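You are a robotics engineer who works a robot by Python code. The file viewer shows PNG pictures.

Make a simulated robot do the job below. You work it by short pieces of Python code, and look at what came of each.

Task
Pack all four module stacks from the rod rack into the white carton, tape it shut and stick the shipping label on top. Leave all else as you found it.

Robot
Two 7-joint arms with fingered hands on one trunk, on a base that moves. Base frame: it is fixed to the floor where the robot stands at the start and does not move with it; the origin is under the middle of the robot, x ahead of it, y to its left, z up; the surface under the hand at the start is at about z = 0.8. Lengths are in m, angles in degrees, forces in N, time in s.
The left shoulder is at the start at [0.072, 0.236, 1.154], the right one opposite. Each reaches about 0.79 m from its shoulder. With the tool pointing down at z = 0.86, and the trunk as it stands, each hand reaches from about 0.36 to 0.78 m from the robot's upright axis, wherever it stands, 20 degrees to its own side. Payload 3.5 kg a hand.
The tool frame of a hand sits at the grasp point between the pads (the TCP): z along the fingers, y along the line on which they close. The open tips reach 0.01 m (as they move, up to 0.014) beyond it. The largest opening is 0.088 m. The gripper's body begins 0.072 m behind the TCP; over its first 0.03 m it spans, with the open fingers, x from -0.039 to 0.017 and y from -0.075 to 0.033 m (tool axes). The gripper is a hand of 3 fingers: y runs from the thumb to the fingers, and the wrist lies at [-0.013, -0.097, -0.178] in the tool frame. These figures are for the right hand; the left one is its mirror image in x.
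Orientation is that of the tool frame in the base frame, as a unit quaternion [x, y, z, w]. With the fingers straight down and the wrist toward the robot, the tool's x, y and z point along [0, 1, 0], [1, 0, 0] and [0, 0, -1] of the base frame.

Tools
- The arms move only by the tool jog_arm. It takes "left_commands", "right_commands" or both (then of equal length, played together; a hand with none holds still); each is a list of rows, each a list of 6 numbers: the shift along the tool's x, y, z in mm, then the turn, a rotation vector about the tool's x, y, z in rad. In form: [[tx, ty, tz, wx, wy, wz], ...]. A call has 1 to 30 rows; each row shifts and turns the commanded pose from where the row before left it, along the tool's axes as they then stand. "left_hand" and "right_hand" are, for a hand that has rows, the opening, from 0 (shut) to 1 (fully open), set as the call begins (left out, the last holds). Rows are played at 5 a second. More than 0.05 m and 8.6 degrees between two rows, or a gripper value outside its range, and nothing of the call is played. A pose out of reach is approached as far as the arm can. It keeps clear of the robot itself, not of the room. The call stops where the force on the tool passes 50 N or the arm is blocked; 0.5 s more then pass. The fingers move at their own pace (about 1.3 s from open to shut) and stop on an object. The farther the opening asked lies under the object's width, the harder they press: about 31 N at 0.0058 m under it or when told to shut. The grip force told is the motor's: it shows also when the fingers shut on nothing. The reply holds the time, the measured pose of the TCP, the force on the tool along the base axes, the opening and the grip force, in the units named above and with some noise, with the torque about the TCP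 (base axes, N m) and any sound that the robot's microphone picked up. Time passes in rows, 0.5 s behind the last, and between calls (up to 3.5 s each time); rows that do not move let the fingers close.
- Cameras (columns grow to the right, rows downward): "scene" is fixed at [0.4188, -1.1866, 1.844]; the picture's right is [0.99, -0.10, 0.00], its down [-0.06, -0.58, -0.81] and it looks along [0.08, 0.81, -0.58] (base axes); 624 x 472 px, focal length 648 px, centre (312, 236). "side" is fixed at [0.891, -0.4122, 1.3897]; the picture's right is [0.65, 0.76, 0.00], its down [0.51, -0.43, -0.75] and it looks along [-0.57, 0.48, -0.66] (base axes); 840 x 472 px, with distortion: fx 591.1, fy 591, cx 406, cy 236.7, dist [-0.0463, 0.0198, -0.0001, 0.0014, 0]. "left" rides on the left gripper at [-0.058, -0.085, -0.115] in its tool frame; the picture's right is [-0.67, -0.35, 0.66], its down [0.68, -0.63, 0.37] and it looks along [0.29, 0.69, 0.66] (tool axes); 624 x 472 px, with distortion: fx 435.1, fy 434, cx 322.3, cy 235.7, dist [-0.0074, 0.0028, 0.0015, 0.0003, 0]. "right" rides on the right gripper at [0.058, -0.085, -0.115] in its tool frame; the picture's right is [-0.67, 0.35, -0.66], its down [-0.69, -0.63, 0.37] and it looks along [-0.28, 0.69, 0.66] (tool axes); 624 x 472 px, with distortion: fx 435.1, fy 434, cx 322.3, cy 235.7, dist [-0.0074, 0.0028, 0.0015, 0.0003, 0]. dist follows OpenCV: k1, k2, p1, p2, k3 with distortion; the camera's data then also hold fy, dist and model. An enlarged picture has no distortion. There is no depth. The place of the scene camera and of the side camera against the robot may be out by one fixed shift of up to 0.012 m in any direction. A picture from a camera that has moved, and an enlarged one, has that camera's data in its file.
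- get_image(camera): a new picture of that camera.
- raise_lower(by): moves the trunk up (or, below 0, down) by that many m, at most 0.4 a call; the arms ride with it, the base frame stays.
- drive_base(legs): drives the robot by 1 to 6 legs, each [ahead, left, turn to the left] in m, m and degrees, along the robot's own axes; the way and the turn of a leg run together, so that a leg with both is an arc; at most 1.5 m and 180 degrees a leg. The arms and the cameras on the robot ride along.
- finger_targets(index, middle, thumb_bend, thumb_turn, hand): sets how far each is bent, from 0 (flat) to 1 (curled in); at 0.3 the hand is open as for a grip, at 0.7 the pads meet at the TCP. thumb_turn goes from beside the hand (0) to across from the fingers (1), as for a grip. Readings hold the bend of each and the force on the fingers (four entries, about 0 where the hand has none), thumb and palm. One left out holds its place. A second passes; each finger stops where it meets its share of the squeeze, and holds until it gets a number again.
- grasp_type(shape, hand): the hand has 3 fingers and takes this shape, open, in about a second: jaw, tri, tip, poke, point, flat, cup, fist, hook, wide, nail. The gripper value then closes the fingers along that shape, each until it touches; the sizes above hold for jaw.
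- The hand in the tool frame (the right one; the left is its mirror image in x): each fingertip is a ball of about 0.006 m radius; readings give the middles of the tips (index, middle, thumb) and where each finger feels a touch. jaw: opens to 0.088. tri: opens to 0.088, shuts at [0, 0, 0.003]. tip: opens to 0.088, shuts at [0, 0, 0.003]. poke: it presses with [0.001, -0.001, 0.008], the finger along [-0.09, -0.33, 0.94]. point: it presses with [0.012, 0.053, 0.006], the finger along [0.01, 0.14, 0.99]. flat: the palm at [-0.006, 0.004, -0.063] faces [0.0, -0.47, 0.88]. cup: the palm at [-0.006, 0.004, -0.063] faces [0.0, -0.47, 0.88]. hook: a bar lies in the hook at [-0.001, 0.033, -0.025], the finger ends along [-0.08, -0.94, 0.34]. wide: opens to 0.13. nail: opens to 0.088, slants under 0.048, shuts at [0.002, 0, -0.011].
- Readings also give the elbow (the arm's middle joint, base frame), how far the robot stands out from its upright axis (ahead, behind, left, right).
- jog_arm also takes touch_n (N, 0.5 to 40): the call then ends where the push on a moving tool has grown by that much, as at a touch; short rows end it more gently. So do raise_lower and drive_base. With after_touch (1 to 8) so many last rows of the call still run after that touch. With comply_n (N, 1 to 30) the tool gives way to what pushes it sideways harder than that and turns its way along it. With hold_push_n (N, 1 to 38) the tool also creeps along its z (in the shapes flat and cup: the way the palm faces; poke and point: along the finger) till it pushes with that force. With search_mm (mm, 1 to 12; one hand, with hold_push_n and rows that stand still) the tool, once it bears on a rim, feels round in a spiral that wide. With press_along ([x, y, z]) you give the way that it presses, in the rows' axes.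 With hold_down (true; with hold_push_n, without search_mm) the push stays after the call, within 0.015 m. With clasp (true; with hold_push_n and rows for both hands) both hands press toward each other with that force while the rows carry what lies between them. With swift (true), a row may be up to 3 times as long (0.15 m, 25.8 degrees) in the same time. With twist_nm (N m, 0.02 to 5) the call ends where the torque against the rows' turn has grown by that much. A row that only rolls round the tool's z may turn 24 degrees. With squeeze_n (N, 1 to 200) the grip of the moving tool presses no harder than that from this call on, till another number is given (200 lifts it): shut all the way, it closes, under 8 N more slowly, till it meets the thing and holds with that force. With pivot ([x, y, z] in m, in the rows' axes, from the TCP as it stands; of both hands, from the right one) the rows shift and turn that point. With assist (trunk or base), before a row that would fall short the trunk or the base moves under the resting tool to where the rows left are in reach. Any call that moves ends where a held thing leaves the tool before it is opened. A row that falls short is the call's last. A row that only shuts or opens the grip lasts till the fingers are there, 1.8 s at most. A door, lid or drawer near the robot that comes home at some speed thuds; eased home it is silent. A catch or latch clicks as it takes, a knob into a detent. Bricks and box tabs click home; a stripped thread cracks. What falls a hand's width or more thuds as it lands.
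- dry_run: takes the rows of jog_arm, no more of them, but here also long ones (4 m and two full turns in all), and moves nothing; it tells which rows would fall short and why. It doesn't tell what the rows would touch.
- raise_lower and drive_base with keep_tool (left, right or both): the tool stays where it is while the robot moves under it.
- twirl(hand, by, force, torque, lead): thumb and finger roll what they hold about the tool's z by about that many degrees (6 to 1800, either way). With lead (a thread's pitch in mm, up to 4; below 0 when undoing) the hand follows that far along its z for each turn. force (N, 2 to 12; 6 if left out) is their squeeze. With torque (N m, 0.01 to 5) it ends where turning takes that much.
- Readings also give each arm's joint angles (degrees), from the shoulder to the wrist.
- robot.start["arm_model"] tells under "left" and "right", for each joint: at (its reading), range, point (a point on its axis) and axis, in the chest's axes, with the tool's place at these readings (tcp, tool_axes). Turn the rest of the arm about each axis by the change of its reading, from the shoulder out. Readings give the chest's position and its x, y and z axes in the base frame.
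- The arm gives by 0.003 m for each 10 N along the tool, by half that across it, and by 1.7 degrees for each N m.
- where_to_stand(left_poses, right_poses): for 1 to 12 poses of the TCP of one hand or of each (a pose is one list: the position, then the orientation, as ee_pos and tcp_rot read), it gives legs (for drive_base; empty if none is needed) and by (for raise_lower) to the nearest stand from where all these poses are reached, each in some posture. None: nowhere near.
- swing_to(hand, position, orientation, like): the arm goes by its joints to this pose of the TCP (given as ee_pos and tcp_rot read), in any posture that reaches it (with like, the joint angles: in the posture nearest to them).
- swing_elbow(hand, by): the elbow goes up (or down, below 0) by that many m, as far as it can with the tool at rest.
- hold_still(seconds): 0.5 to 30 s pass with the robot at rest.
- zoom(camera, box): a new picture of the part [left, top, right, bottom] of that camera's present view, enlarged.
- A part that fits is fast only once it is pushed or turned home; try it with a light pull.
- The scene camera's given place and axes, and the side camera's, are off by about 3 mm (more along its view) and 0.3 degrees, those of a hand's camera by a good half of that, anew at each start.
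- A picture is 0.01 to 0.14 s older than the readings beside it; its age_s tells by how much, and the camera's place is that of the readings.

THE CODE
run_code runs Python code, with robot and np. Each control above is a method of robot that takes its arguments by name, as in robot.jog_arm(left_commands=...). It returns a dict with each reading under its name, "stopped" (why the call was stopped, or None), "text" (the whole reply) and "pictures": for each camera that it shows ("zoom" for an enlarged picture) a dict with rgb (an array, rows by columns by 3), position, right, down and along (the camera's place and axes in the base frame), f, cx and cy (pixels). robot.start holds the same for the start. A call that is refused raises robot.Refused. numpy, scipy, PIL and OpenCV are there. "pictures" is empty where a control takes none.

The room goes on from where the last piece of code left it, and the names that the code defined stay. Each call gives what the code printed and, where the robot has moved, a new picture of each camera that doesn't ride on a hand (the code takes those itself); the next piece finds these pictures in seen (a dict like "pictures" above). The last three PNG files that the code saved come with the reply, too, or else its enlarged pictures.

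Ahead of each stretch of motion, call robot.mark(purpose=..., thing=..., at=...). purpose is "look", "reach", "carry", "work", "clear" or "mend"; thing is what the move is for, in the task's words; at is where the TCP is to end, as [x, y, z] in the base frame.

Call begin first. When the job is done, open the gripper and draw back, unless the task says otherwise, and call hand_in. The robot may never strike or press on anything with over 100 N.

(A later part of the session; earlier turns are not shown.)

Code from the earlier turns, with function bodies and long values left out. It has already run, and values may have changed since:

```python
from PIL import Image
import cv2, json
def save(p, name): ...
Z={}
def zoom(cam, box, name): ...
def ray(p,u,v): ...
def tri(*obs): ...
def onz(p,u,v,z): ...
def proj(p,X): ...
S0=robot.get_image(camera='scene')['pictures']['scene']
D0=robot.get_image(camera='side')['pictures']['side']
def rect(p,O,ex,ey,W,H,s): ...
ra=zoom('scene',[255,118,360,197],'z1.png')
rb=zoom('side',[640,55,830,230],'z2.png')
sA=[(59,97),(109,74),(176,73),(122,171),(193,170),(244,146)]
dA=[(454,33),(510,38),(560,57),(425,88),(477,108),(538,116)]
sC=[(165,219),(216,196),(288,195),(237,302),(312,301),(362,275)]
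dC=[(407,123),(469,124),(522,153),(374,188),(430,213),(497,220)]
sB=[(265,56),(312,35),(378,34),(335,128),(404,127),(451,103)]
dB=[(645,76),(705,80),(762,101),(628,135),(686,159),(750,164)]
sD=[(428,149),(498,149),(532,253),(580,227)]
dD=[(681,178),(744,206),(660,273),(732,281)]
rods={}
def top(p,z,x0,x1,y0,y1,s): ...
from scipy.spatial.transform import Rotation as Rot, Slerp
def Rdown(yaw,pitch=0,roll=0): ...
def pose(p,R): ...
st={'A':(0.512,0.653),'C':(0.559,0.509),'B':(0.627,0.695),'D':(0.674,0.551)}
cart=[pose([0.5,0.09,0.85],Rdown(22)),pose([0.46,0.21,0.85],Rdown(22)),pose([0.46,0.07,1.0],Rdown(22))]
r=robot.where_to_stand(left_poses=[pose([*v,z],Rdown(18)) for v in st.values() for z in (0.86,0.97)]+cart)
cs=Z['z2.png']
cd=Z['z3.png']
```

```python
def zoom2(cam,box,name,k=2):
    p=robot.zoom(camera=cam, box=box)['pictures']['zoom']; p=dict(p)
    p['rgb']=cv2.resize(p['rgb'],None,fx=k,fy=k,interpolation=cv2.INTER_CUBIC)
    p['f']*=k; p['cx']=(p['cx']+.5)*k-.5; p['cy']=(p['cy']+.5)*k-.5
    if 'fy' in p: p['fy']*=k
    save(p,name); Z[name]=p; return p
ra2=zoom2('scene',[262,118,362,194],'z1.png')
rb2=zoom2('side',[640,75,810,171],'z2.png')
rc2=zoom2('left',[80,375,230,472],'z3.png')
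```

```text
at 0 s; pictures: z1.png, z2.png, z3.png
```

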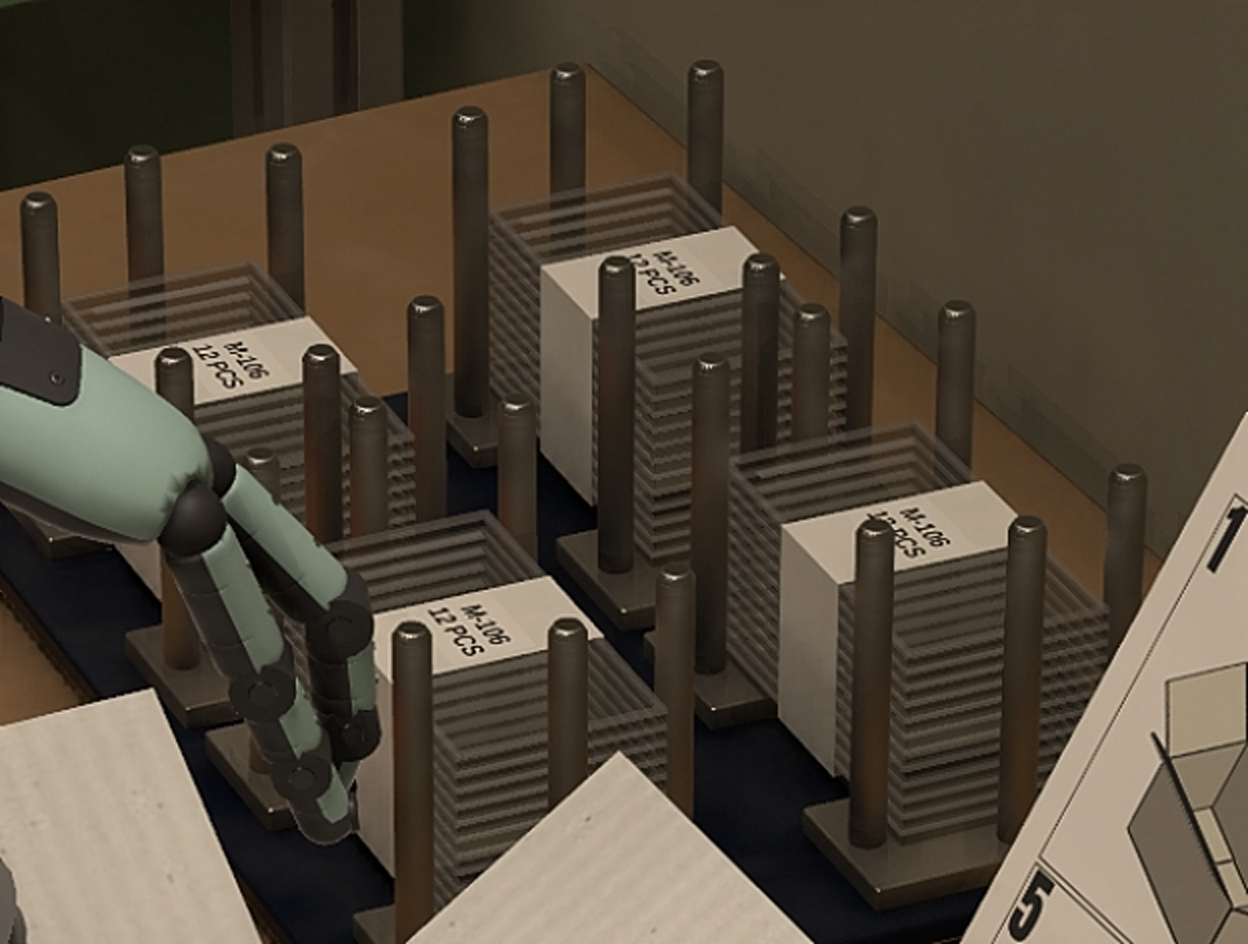

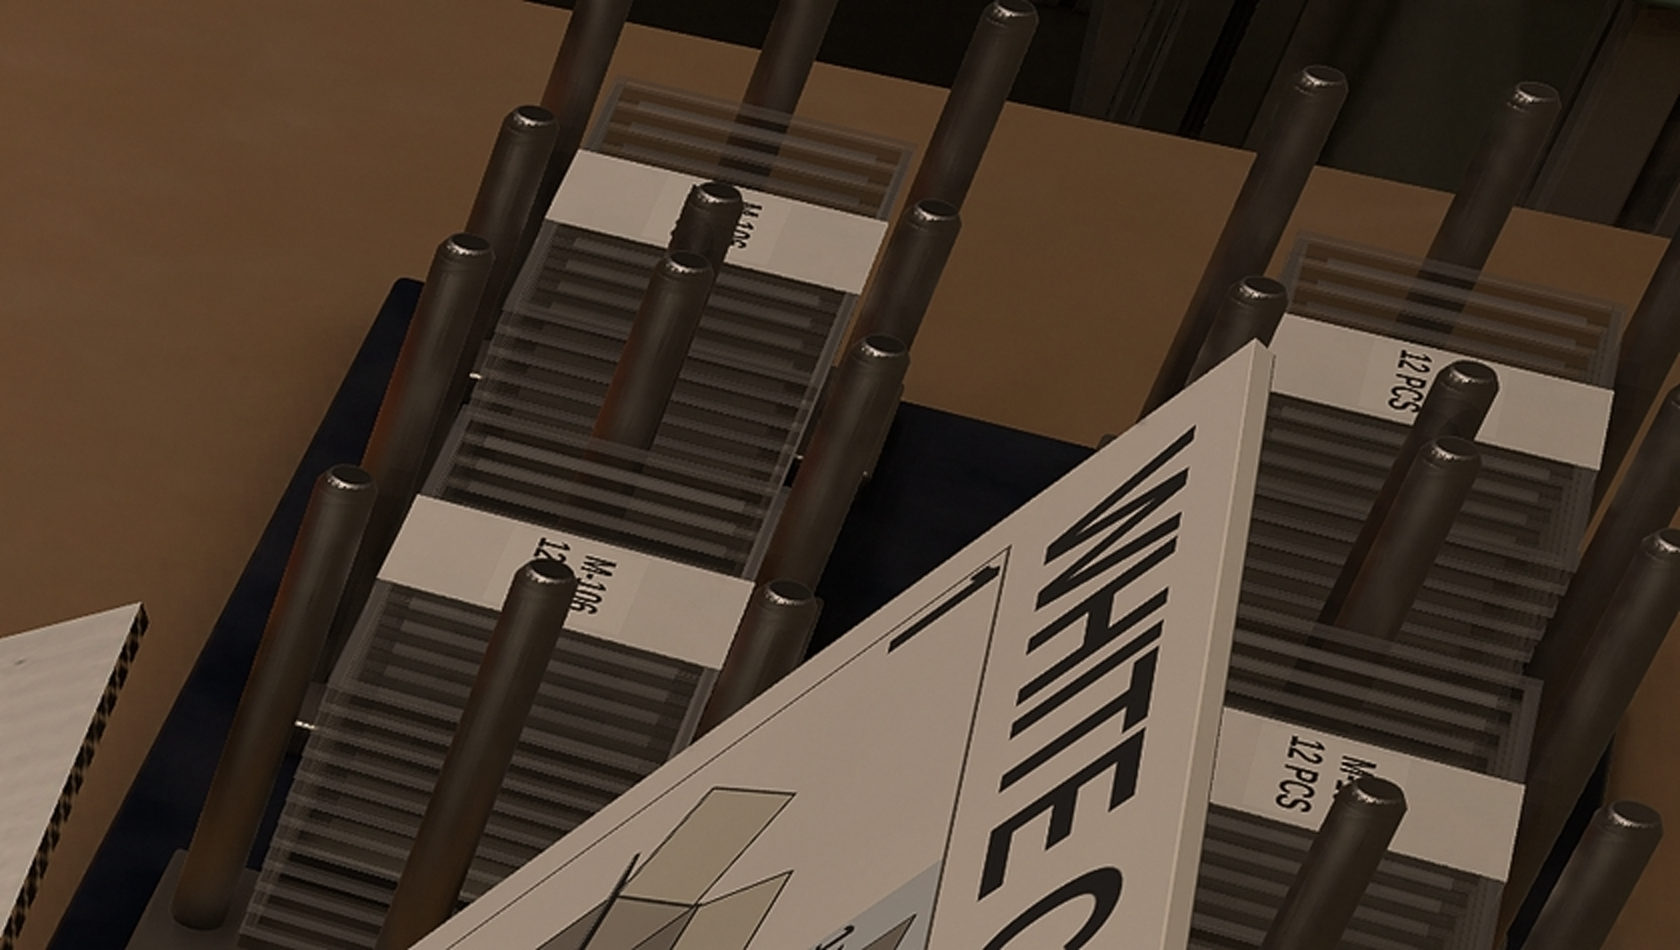

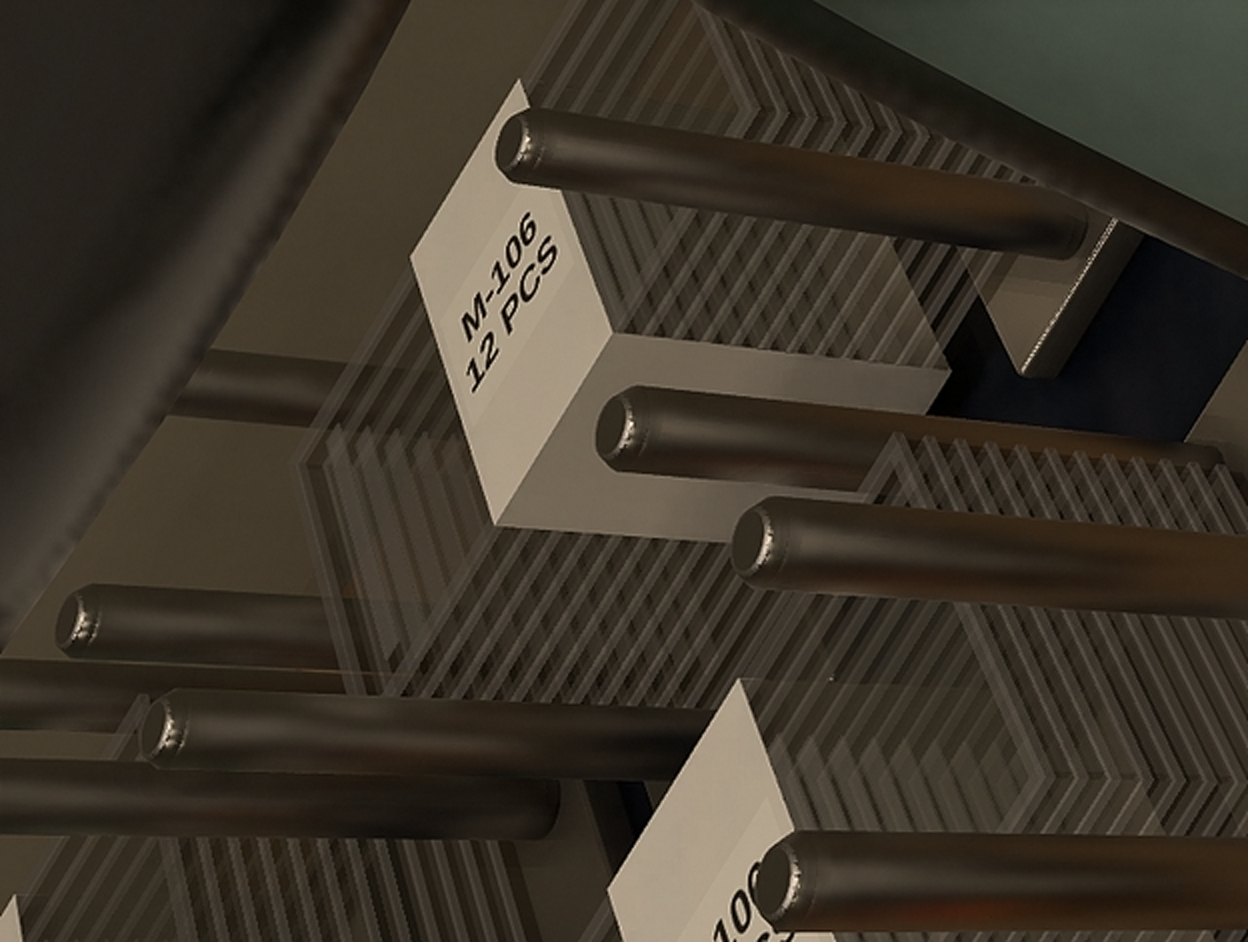

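```python
for n,a,b in [('A far,+v',(309,317),(888,222)),('A far,-v',(355,371),(860,294)),('A near +v',(108,357),(581,149)),
  ('C far +v',(552,576),(755,582)),('C far -v',(603,638),(721,669)),('B far +v',(735,226),(1613,392)),('B far -v',(785,279),(1599,470)),('B near+v',(541,267),(1281,314)),
  ('D far +v',(980,481),(1523,785)),('C corner far +v',(487,510),(790,490)),('D corner far +v',(917,420),(1543,681)),('A corner near +v',(57,302),(617,77)),('A corner far +v',(254,261),(915,145))]:
    print(n,*tri((ra2,*a),(rb2,*b)))
print('with left cam: D')
for n,a,c in [('far +v',(980,481),(411,259)),('near +v',(780,525),(496,524)),('near -v',(836,585),(612,332)),('near -v bottom',(835,777),(949,371))]:
    print(n,*tri((ra2,*a),(rc2,*c)))
print(tri((rb2,1523,785),(rc2,411,259)),tri((rb2,755,582),(rc2,608,889)),tri((rb2,721,669),(rc2,740,678)))
# fingertips seen in fixed cams for shift
def T_of(r,h):
    return np.array(r[h+'_ee_pos']),Rot.from_quat(r[h+'_tcp_rot']).as_matrix()
for h in ('left','right'):
    p,R=T_of(robot.start,h); tips=np.array(robot.start[h+'_fingertips'])@R.T+p
    print(h,tips)
    globals()['tips_'+h]=tips
def draw(p,pts,name,r=0.006):
    im=p['rgb'].copy()
    for X in pts:
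        u,v=proj(p,X)[0]; d=(np.array(X)-p['position'])@p['along']
        cv2.circle(im,(int(round(u)),int(round(v))),max(2,int(p['f']*r/d)),(255,0,0),1)
    Image.fromarray(im).save(name)
p1=zoom2('side',[490,10,630,110],'z1.png'); draw(p1,tips_left,'z1.png')
p2=zoom2('side',[280,50,450,190],'z2.png'); draw(p2,tips_right,'z2.png')
p3=zoom2('scene',[225,140,345,260],'z3.png'); draw(p3,np.r_[tips_left,tips_right],'z3.png')
```

```text
A far,+v [0.533  0.6783 0.8664] [0.0013 0.0013]
A far,-v [0.5426 0.6495 0.8654] [0.0012 0.0012]
A near +v [0.48   0.6608 0.8667] [0.0011 0.0011]
C far +v [0.5821 0.535  0.8672] [0.001 0.001]
C far -v [0.5917 0.5062 0.8658] [0.0012 0.0012]
B far +v [0.6492 0.7215 0.8644] [0.0013 0.0013]
B far -v [0.659  0.6928 0.8633] [0.0015 0.0015]
B near+v [0.5961 0.7061 0.8633] [0.0014 0.0014]
D far +v [0.6944 0.5795 0.8629] [0.0012 0.0012]
C corner far +v [0.5695 0.5724 0.8655] [0.0009 0.0009]
D corner far +v [0.683  0.6128 0.8634] [0.0016 0.0016]
A corner near +v [0.4685 0.6951 0.8658] [0.0016 0.0016]
A corner far +v [0.521  0.7122 0.8661] [0.0015 0.0015]
with left cam: D
far +v [0.6879 0.5375 0.8838] [0.001 0.001]
near +v [0.636  0.5177 0.8856] [0.0009 0.0009]
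near -v [0.6462 0.4898 0.8847] [0.0005 0.0005]
near -v bottom [0.6471 0.491  0.8312] [0.0003 0.0003]
(array([0.6994, 0.5536, 0.8754]), array([0.0022, 0.0022])) (array([0.5879, 0.516 , 0.8763]), array([0.0022, 0.0022])) (array([0.5978, 0.4861, 0.8762]), array([0.0023, 0.0023]))
left [[0.5073 0.1597 1.0253]
 [0.5078 0.1743 1.0244]
 [0.4072 0.1651 1.0258]]
right [[ 0.512  -0.1243  1.0597]
 [ 0.5137 -0.1393  1.0579]
 [ 0.4128 -0.1301  1.06  ]]
at 0 s; pictures: z1.png, z2.png, z3.png
```

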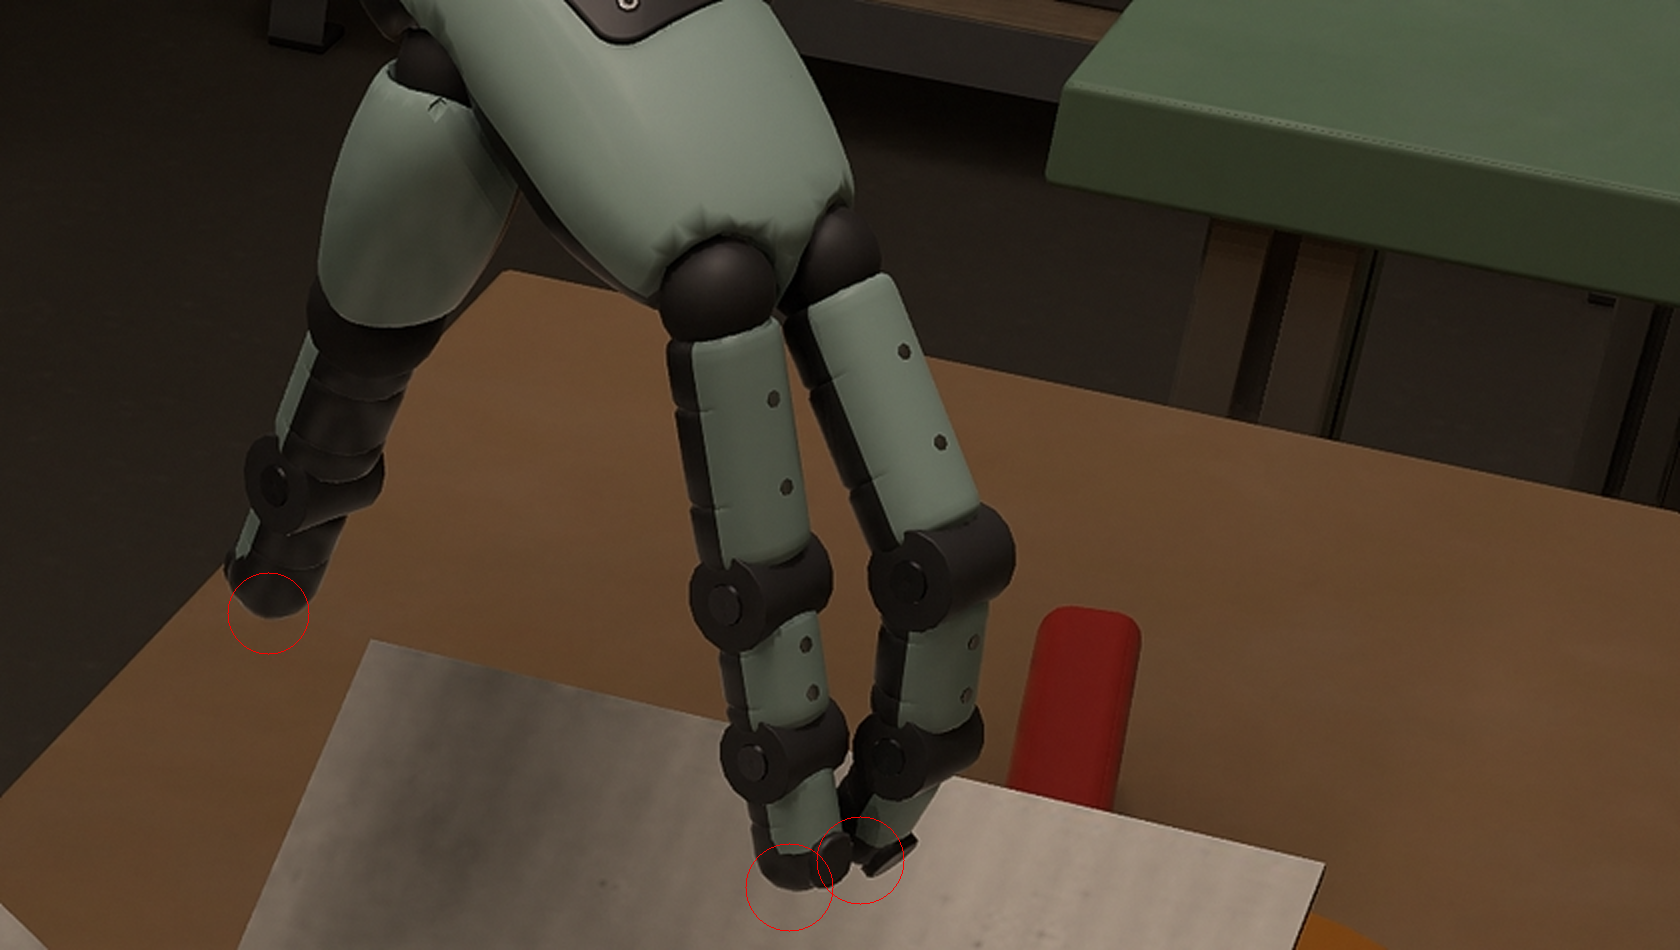

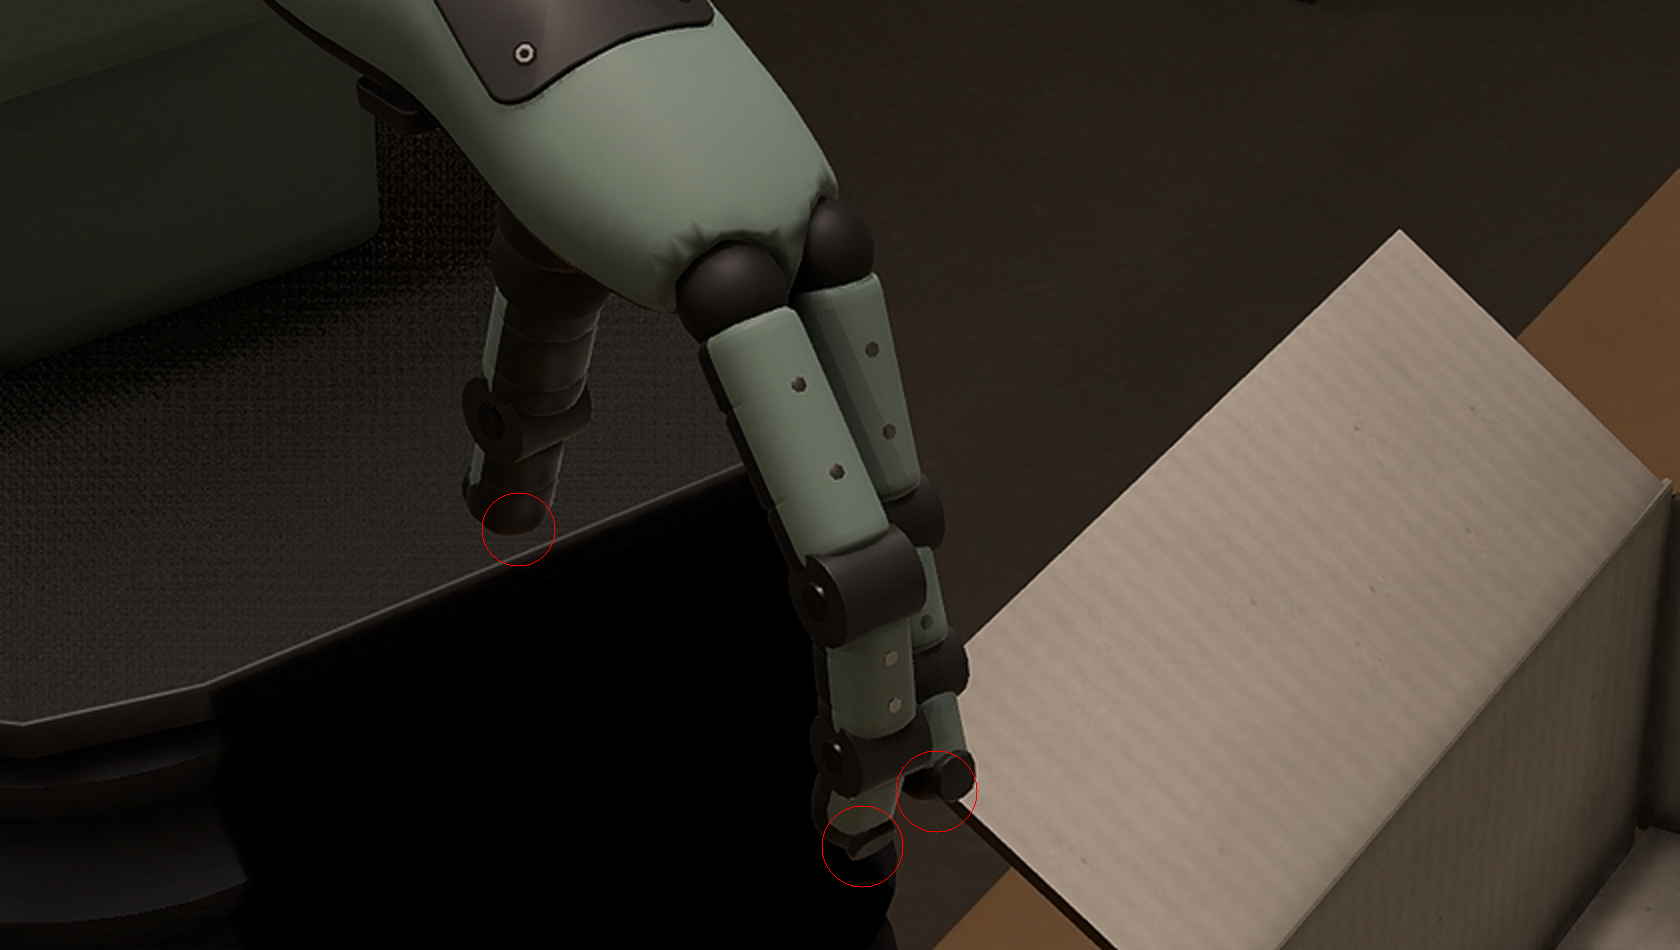

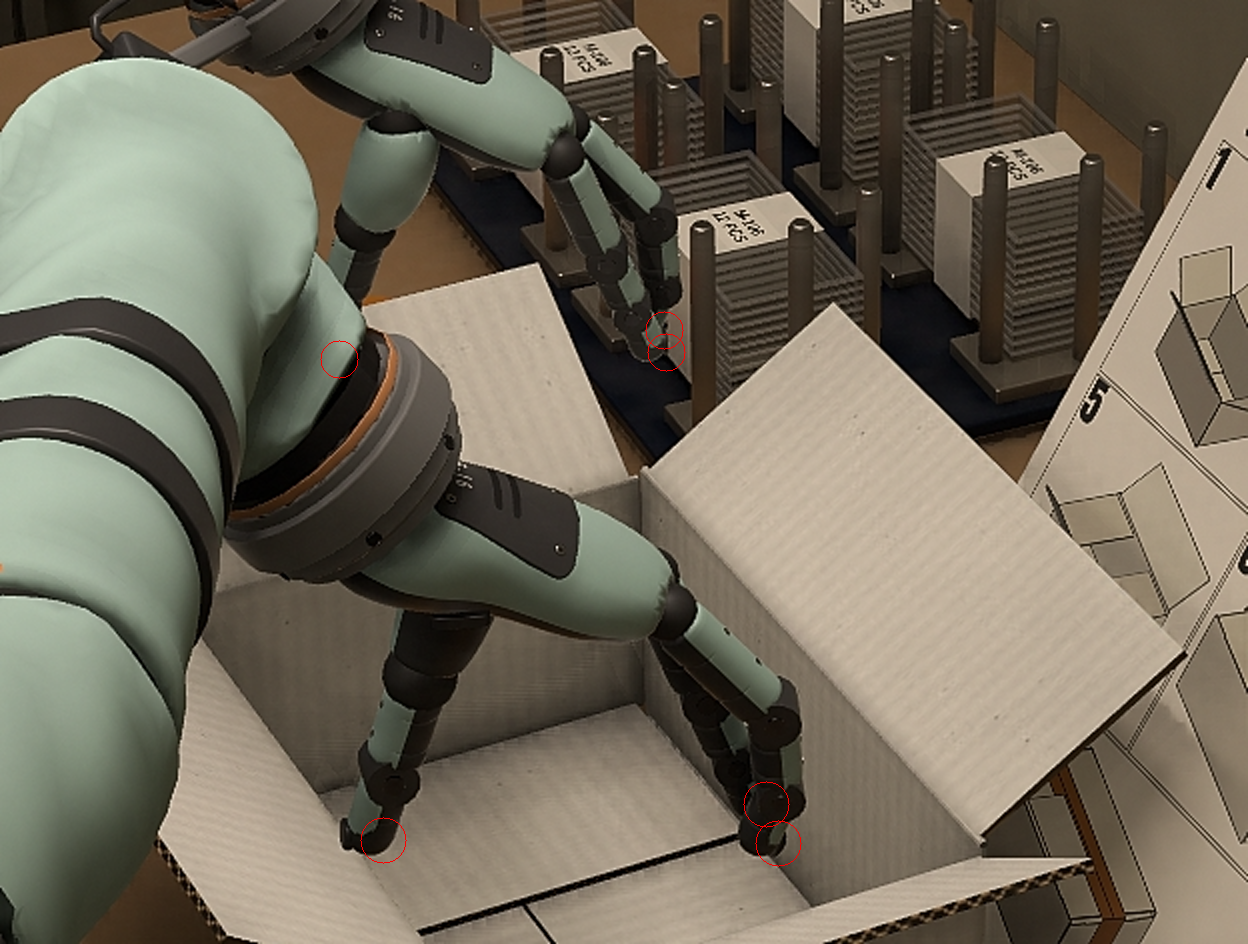

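```python
tp1,tp2,tp3=p1,p2,p3
l1=zoom2('left',[0,0,624,472],'z1.png'); draw(l1,tips_left,'z1.png')
r1=zoom2('right',[0,0,624,472],'z2.png'); draw(r1,tips_right,'z2.png')
d1=zoom2('side',[330,50,780,440],'z3.png')
```

```text
at 0 s; pictures: z1.png, z2.png, z3.png
```

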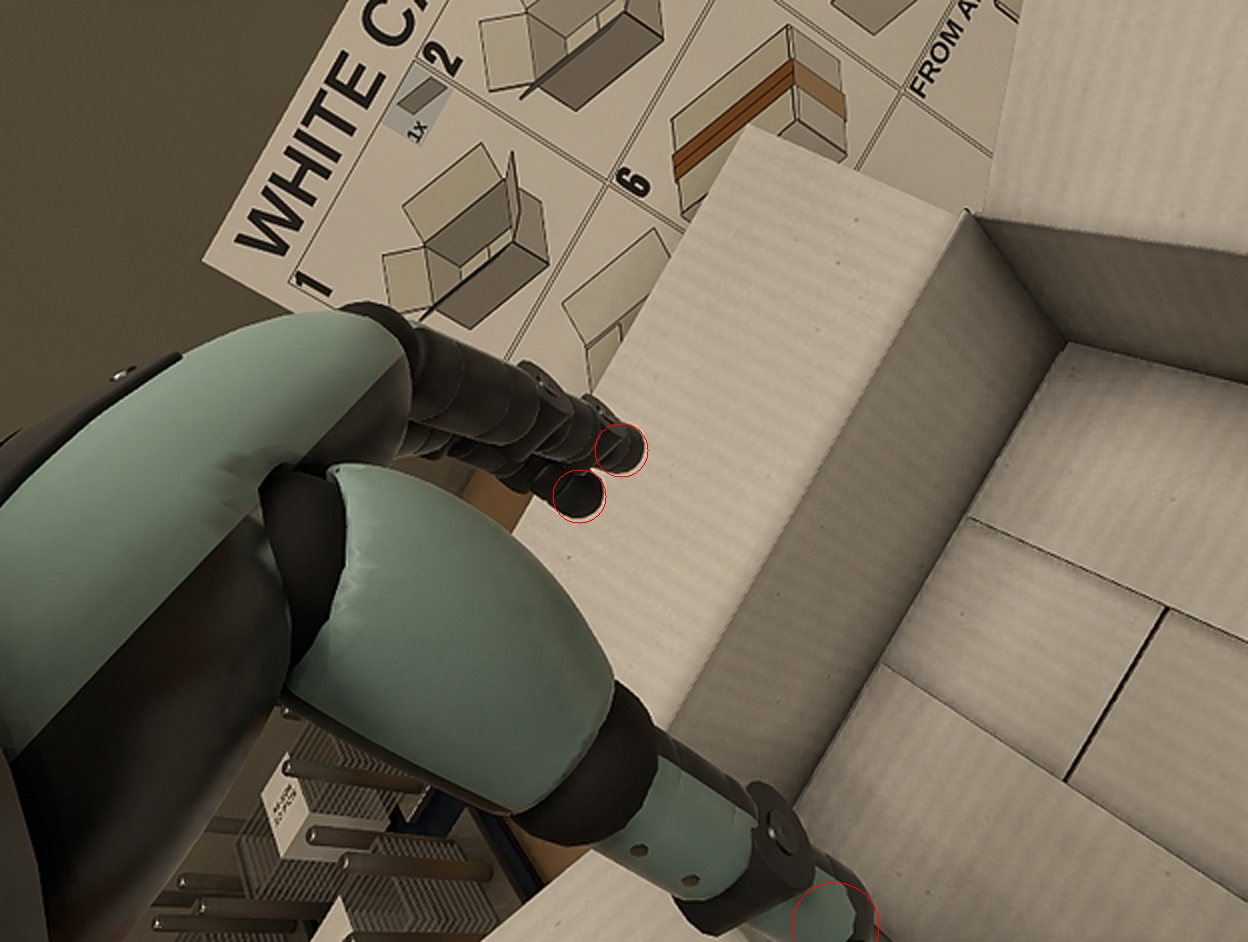

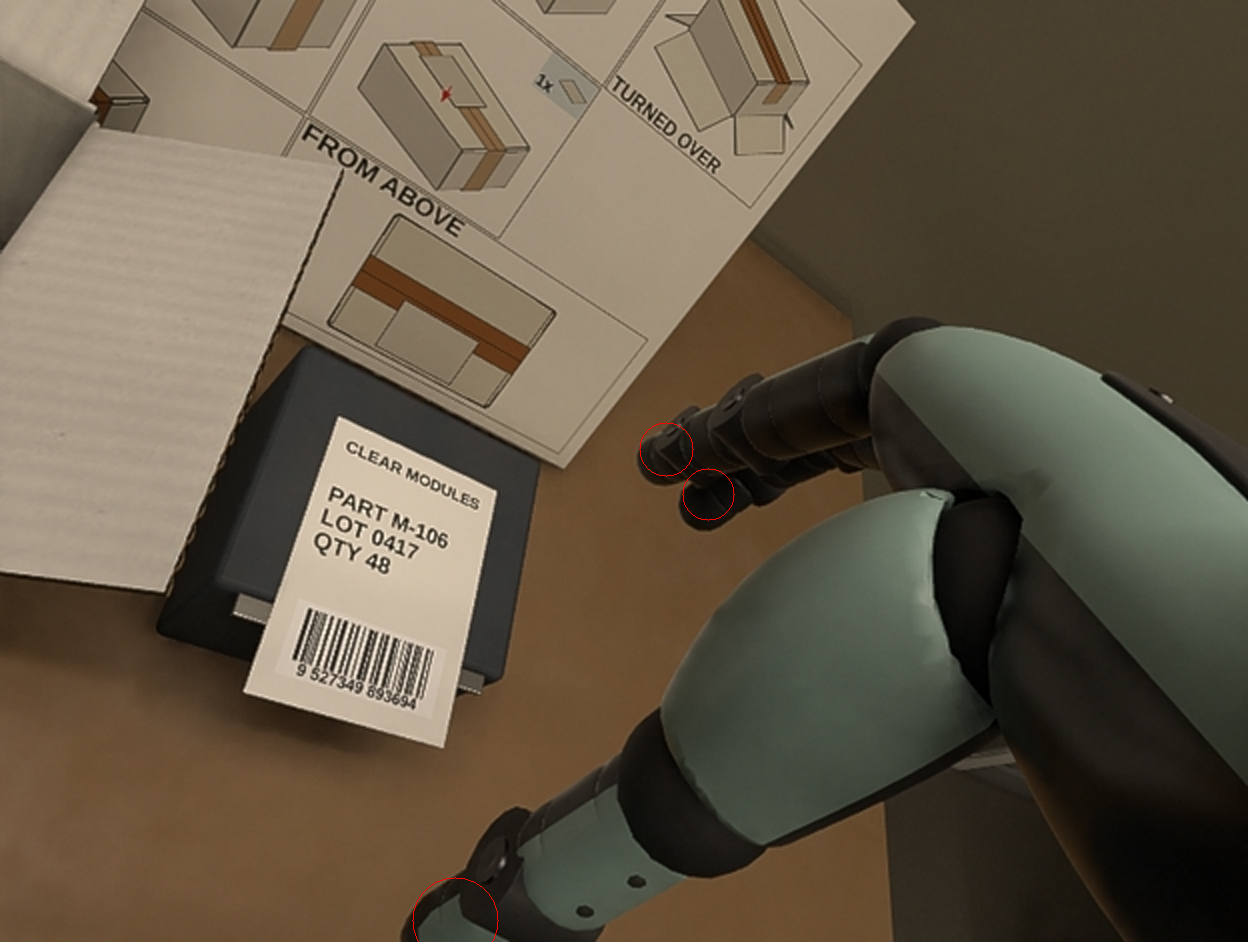

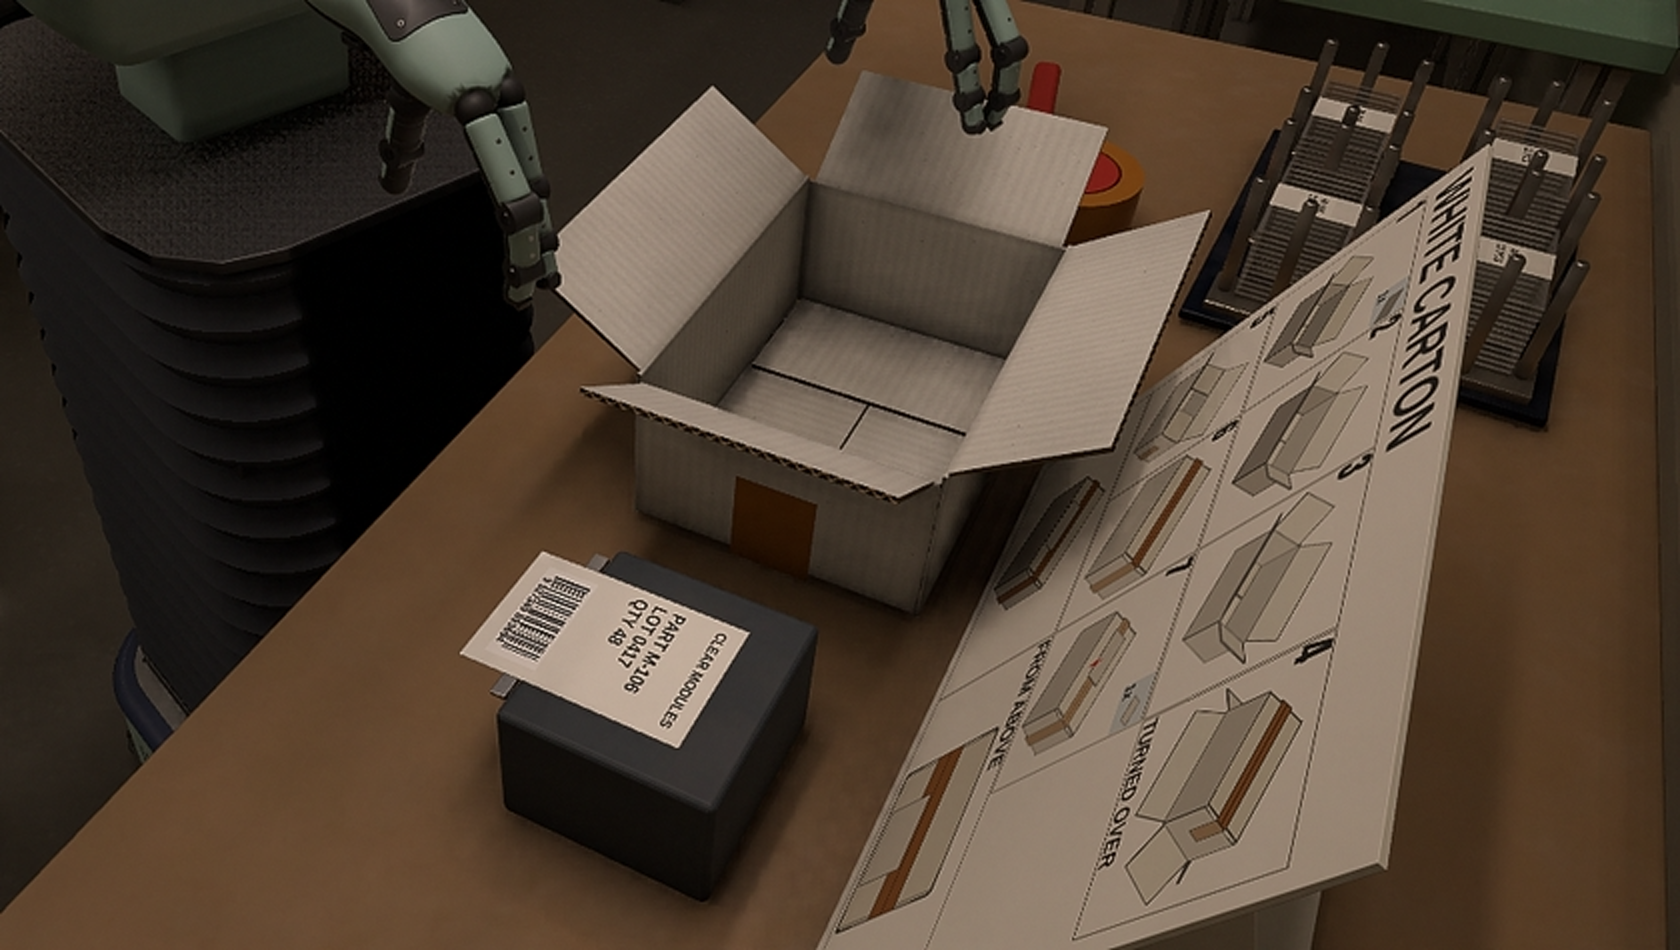

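```python
s1=zoom2('scene',[215,165,395,355],'z1.png')
d2=zoom2('side',[380,70,670,310],'z2.png')
d3=zoom2('side',[330,230,600,472],'z3.png')
```

```text
at 0 s; pictures: z1.png, z2.png, z3.png
```

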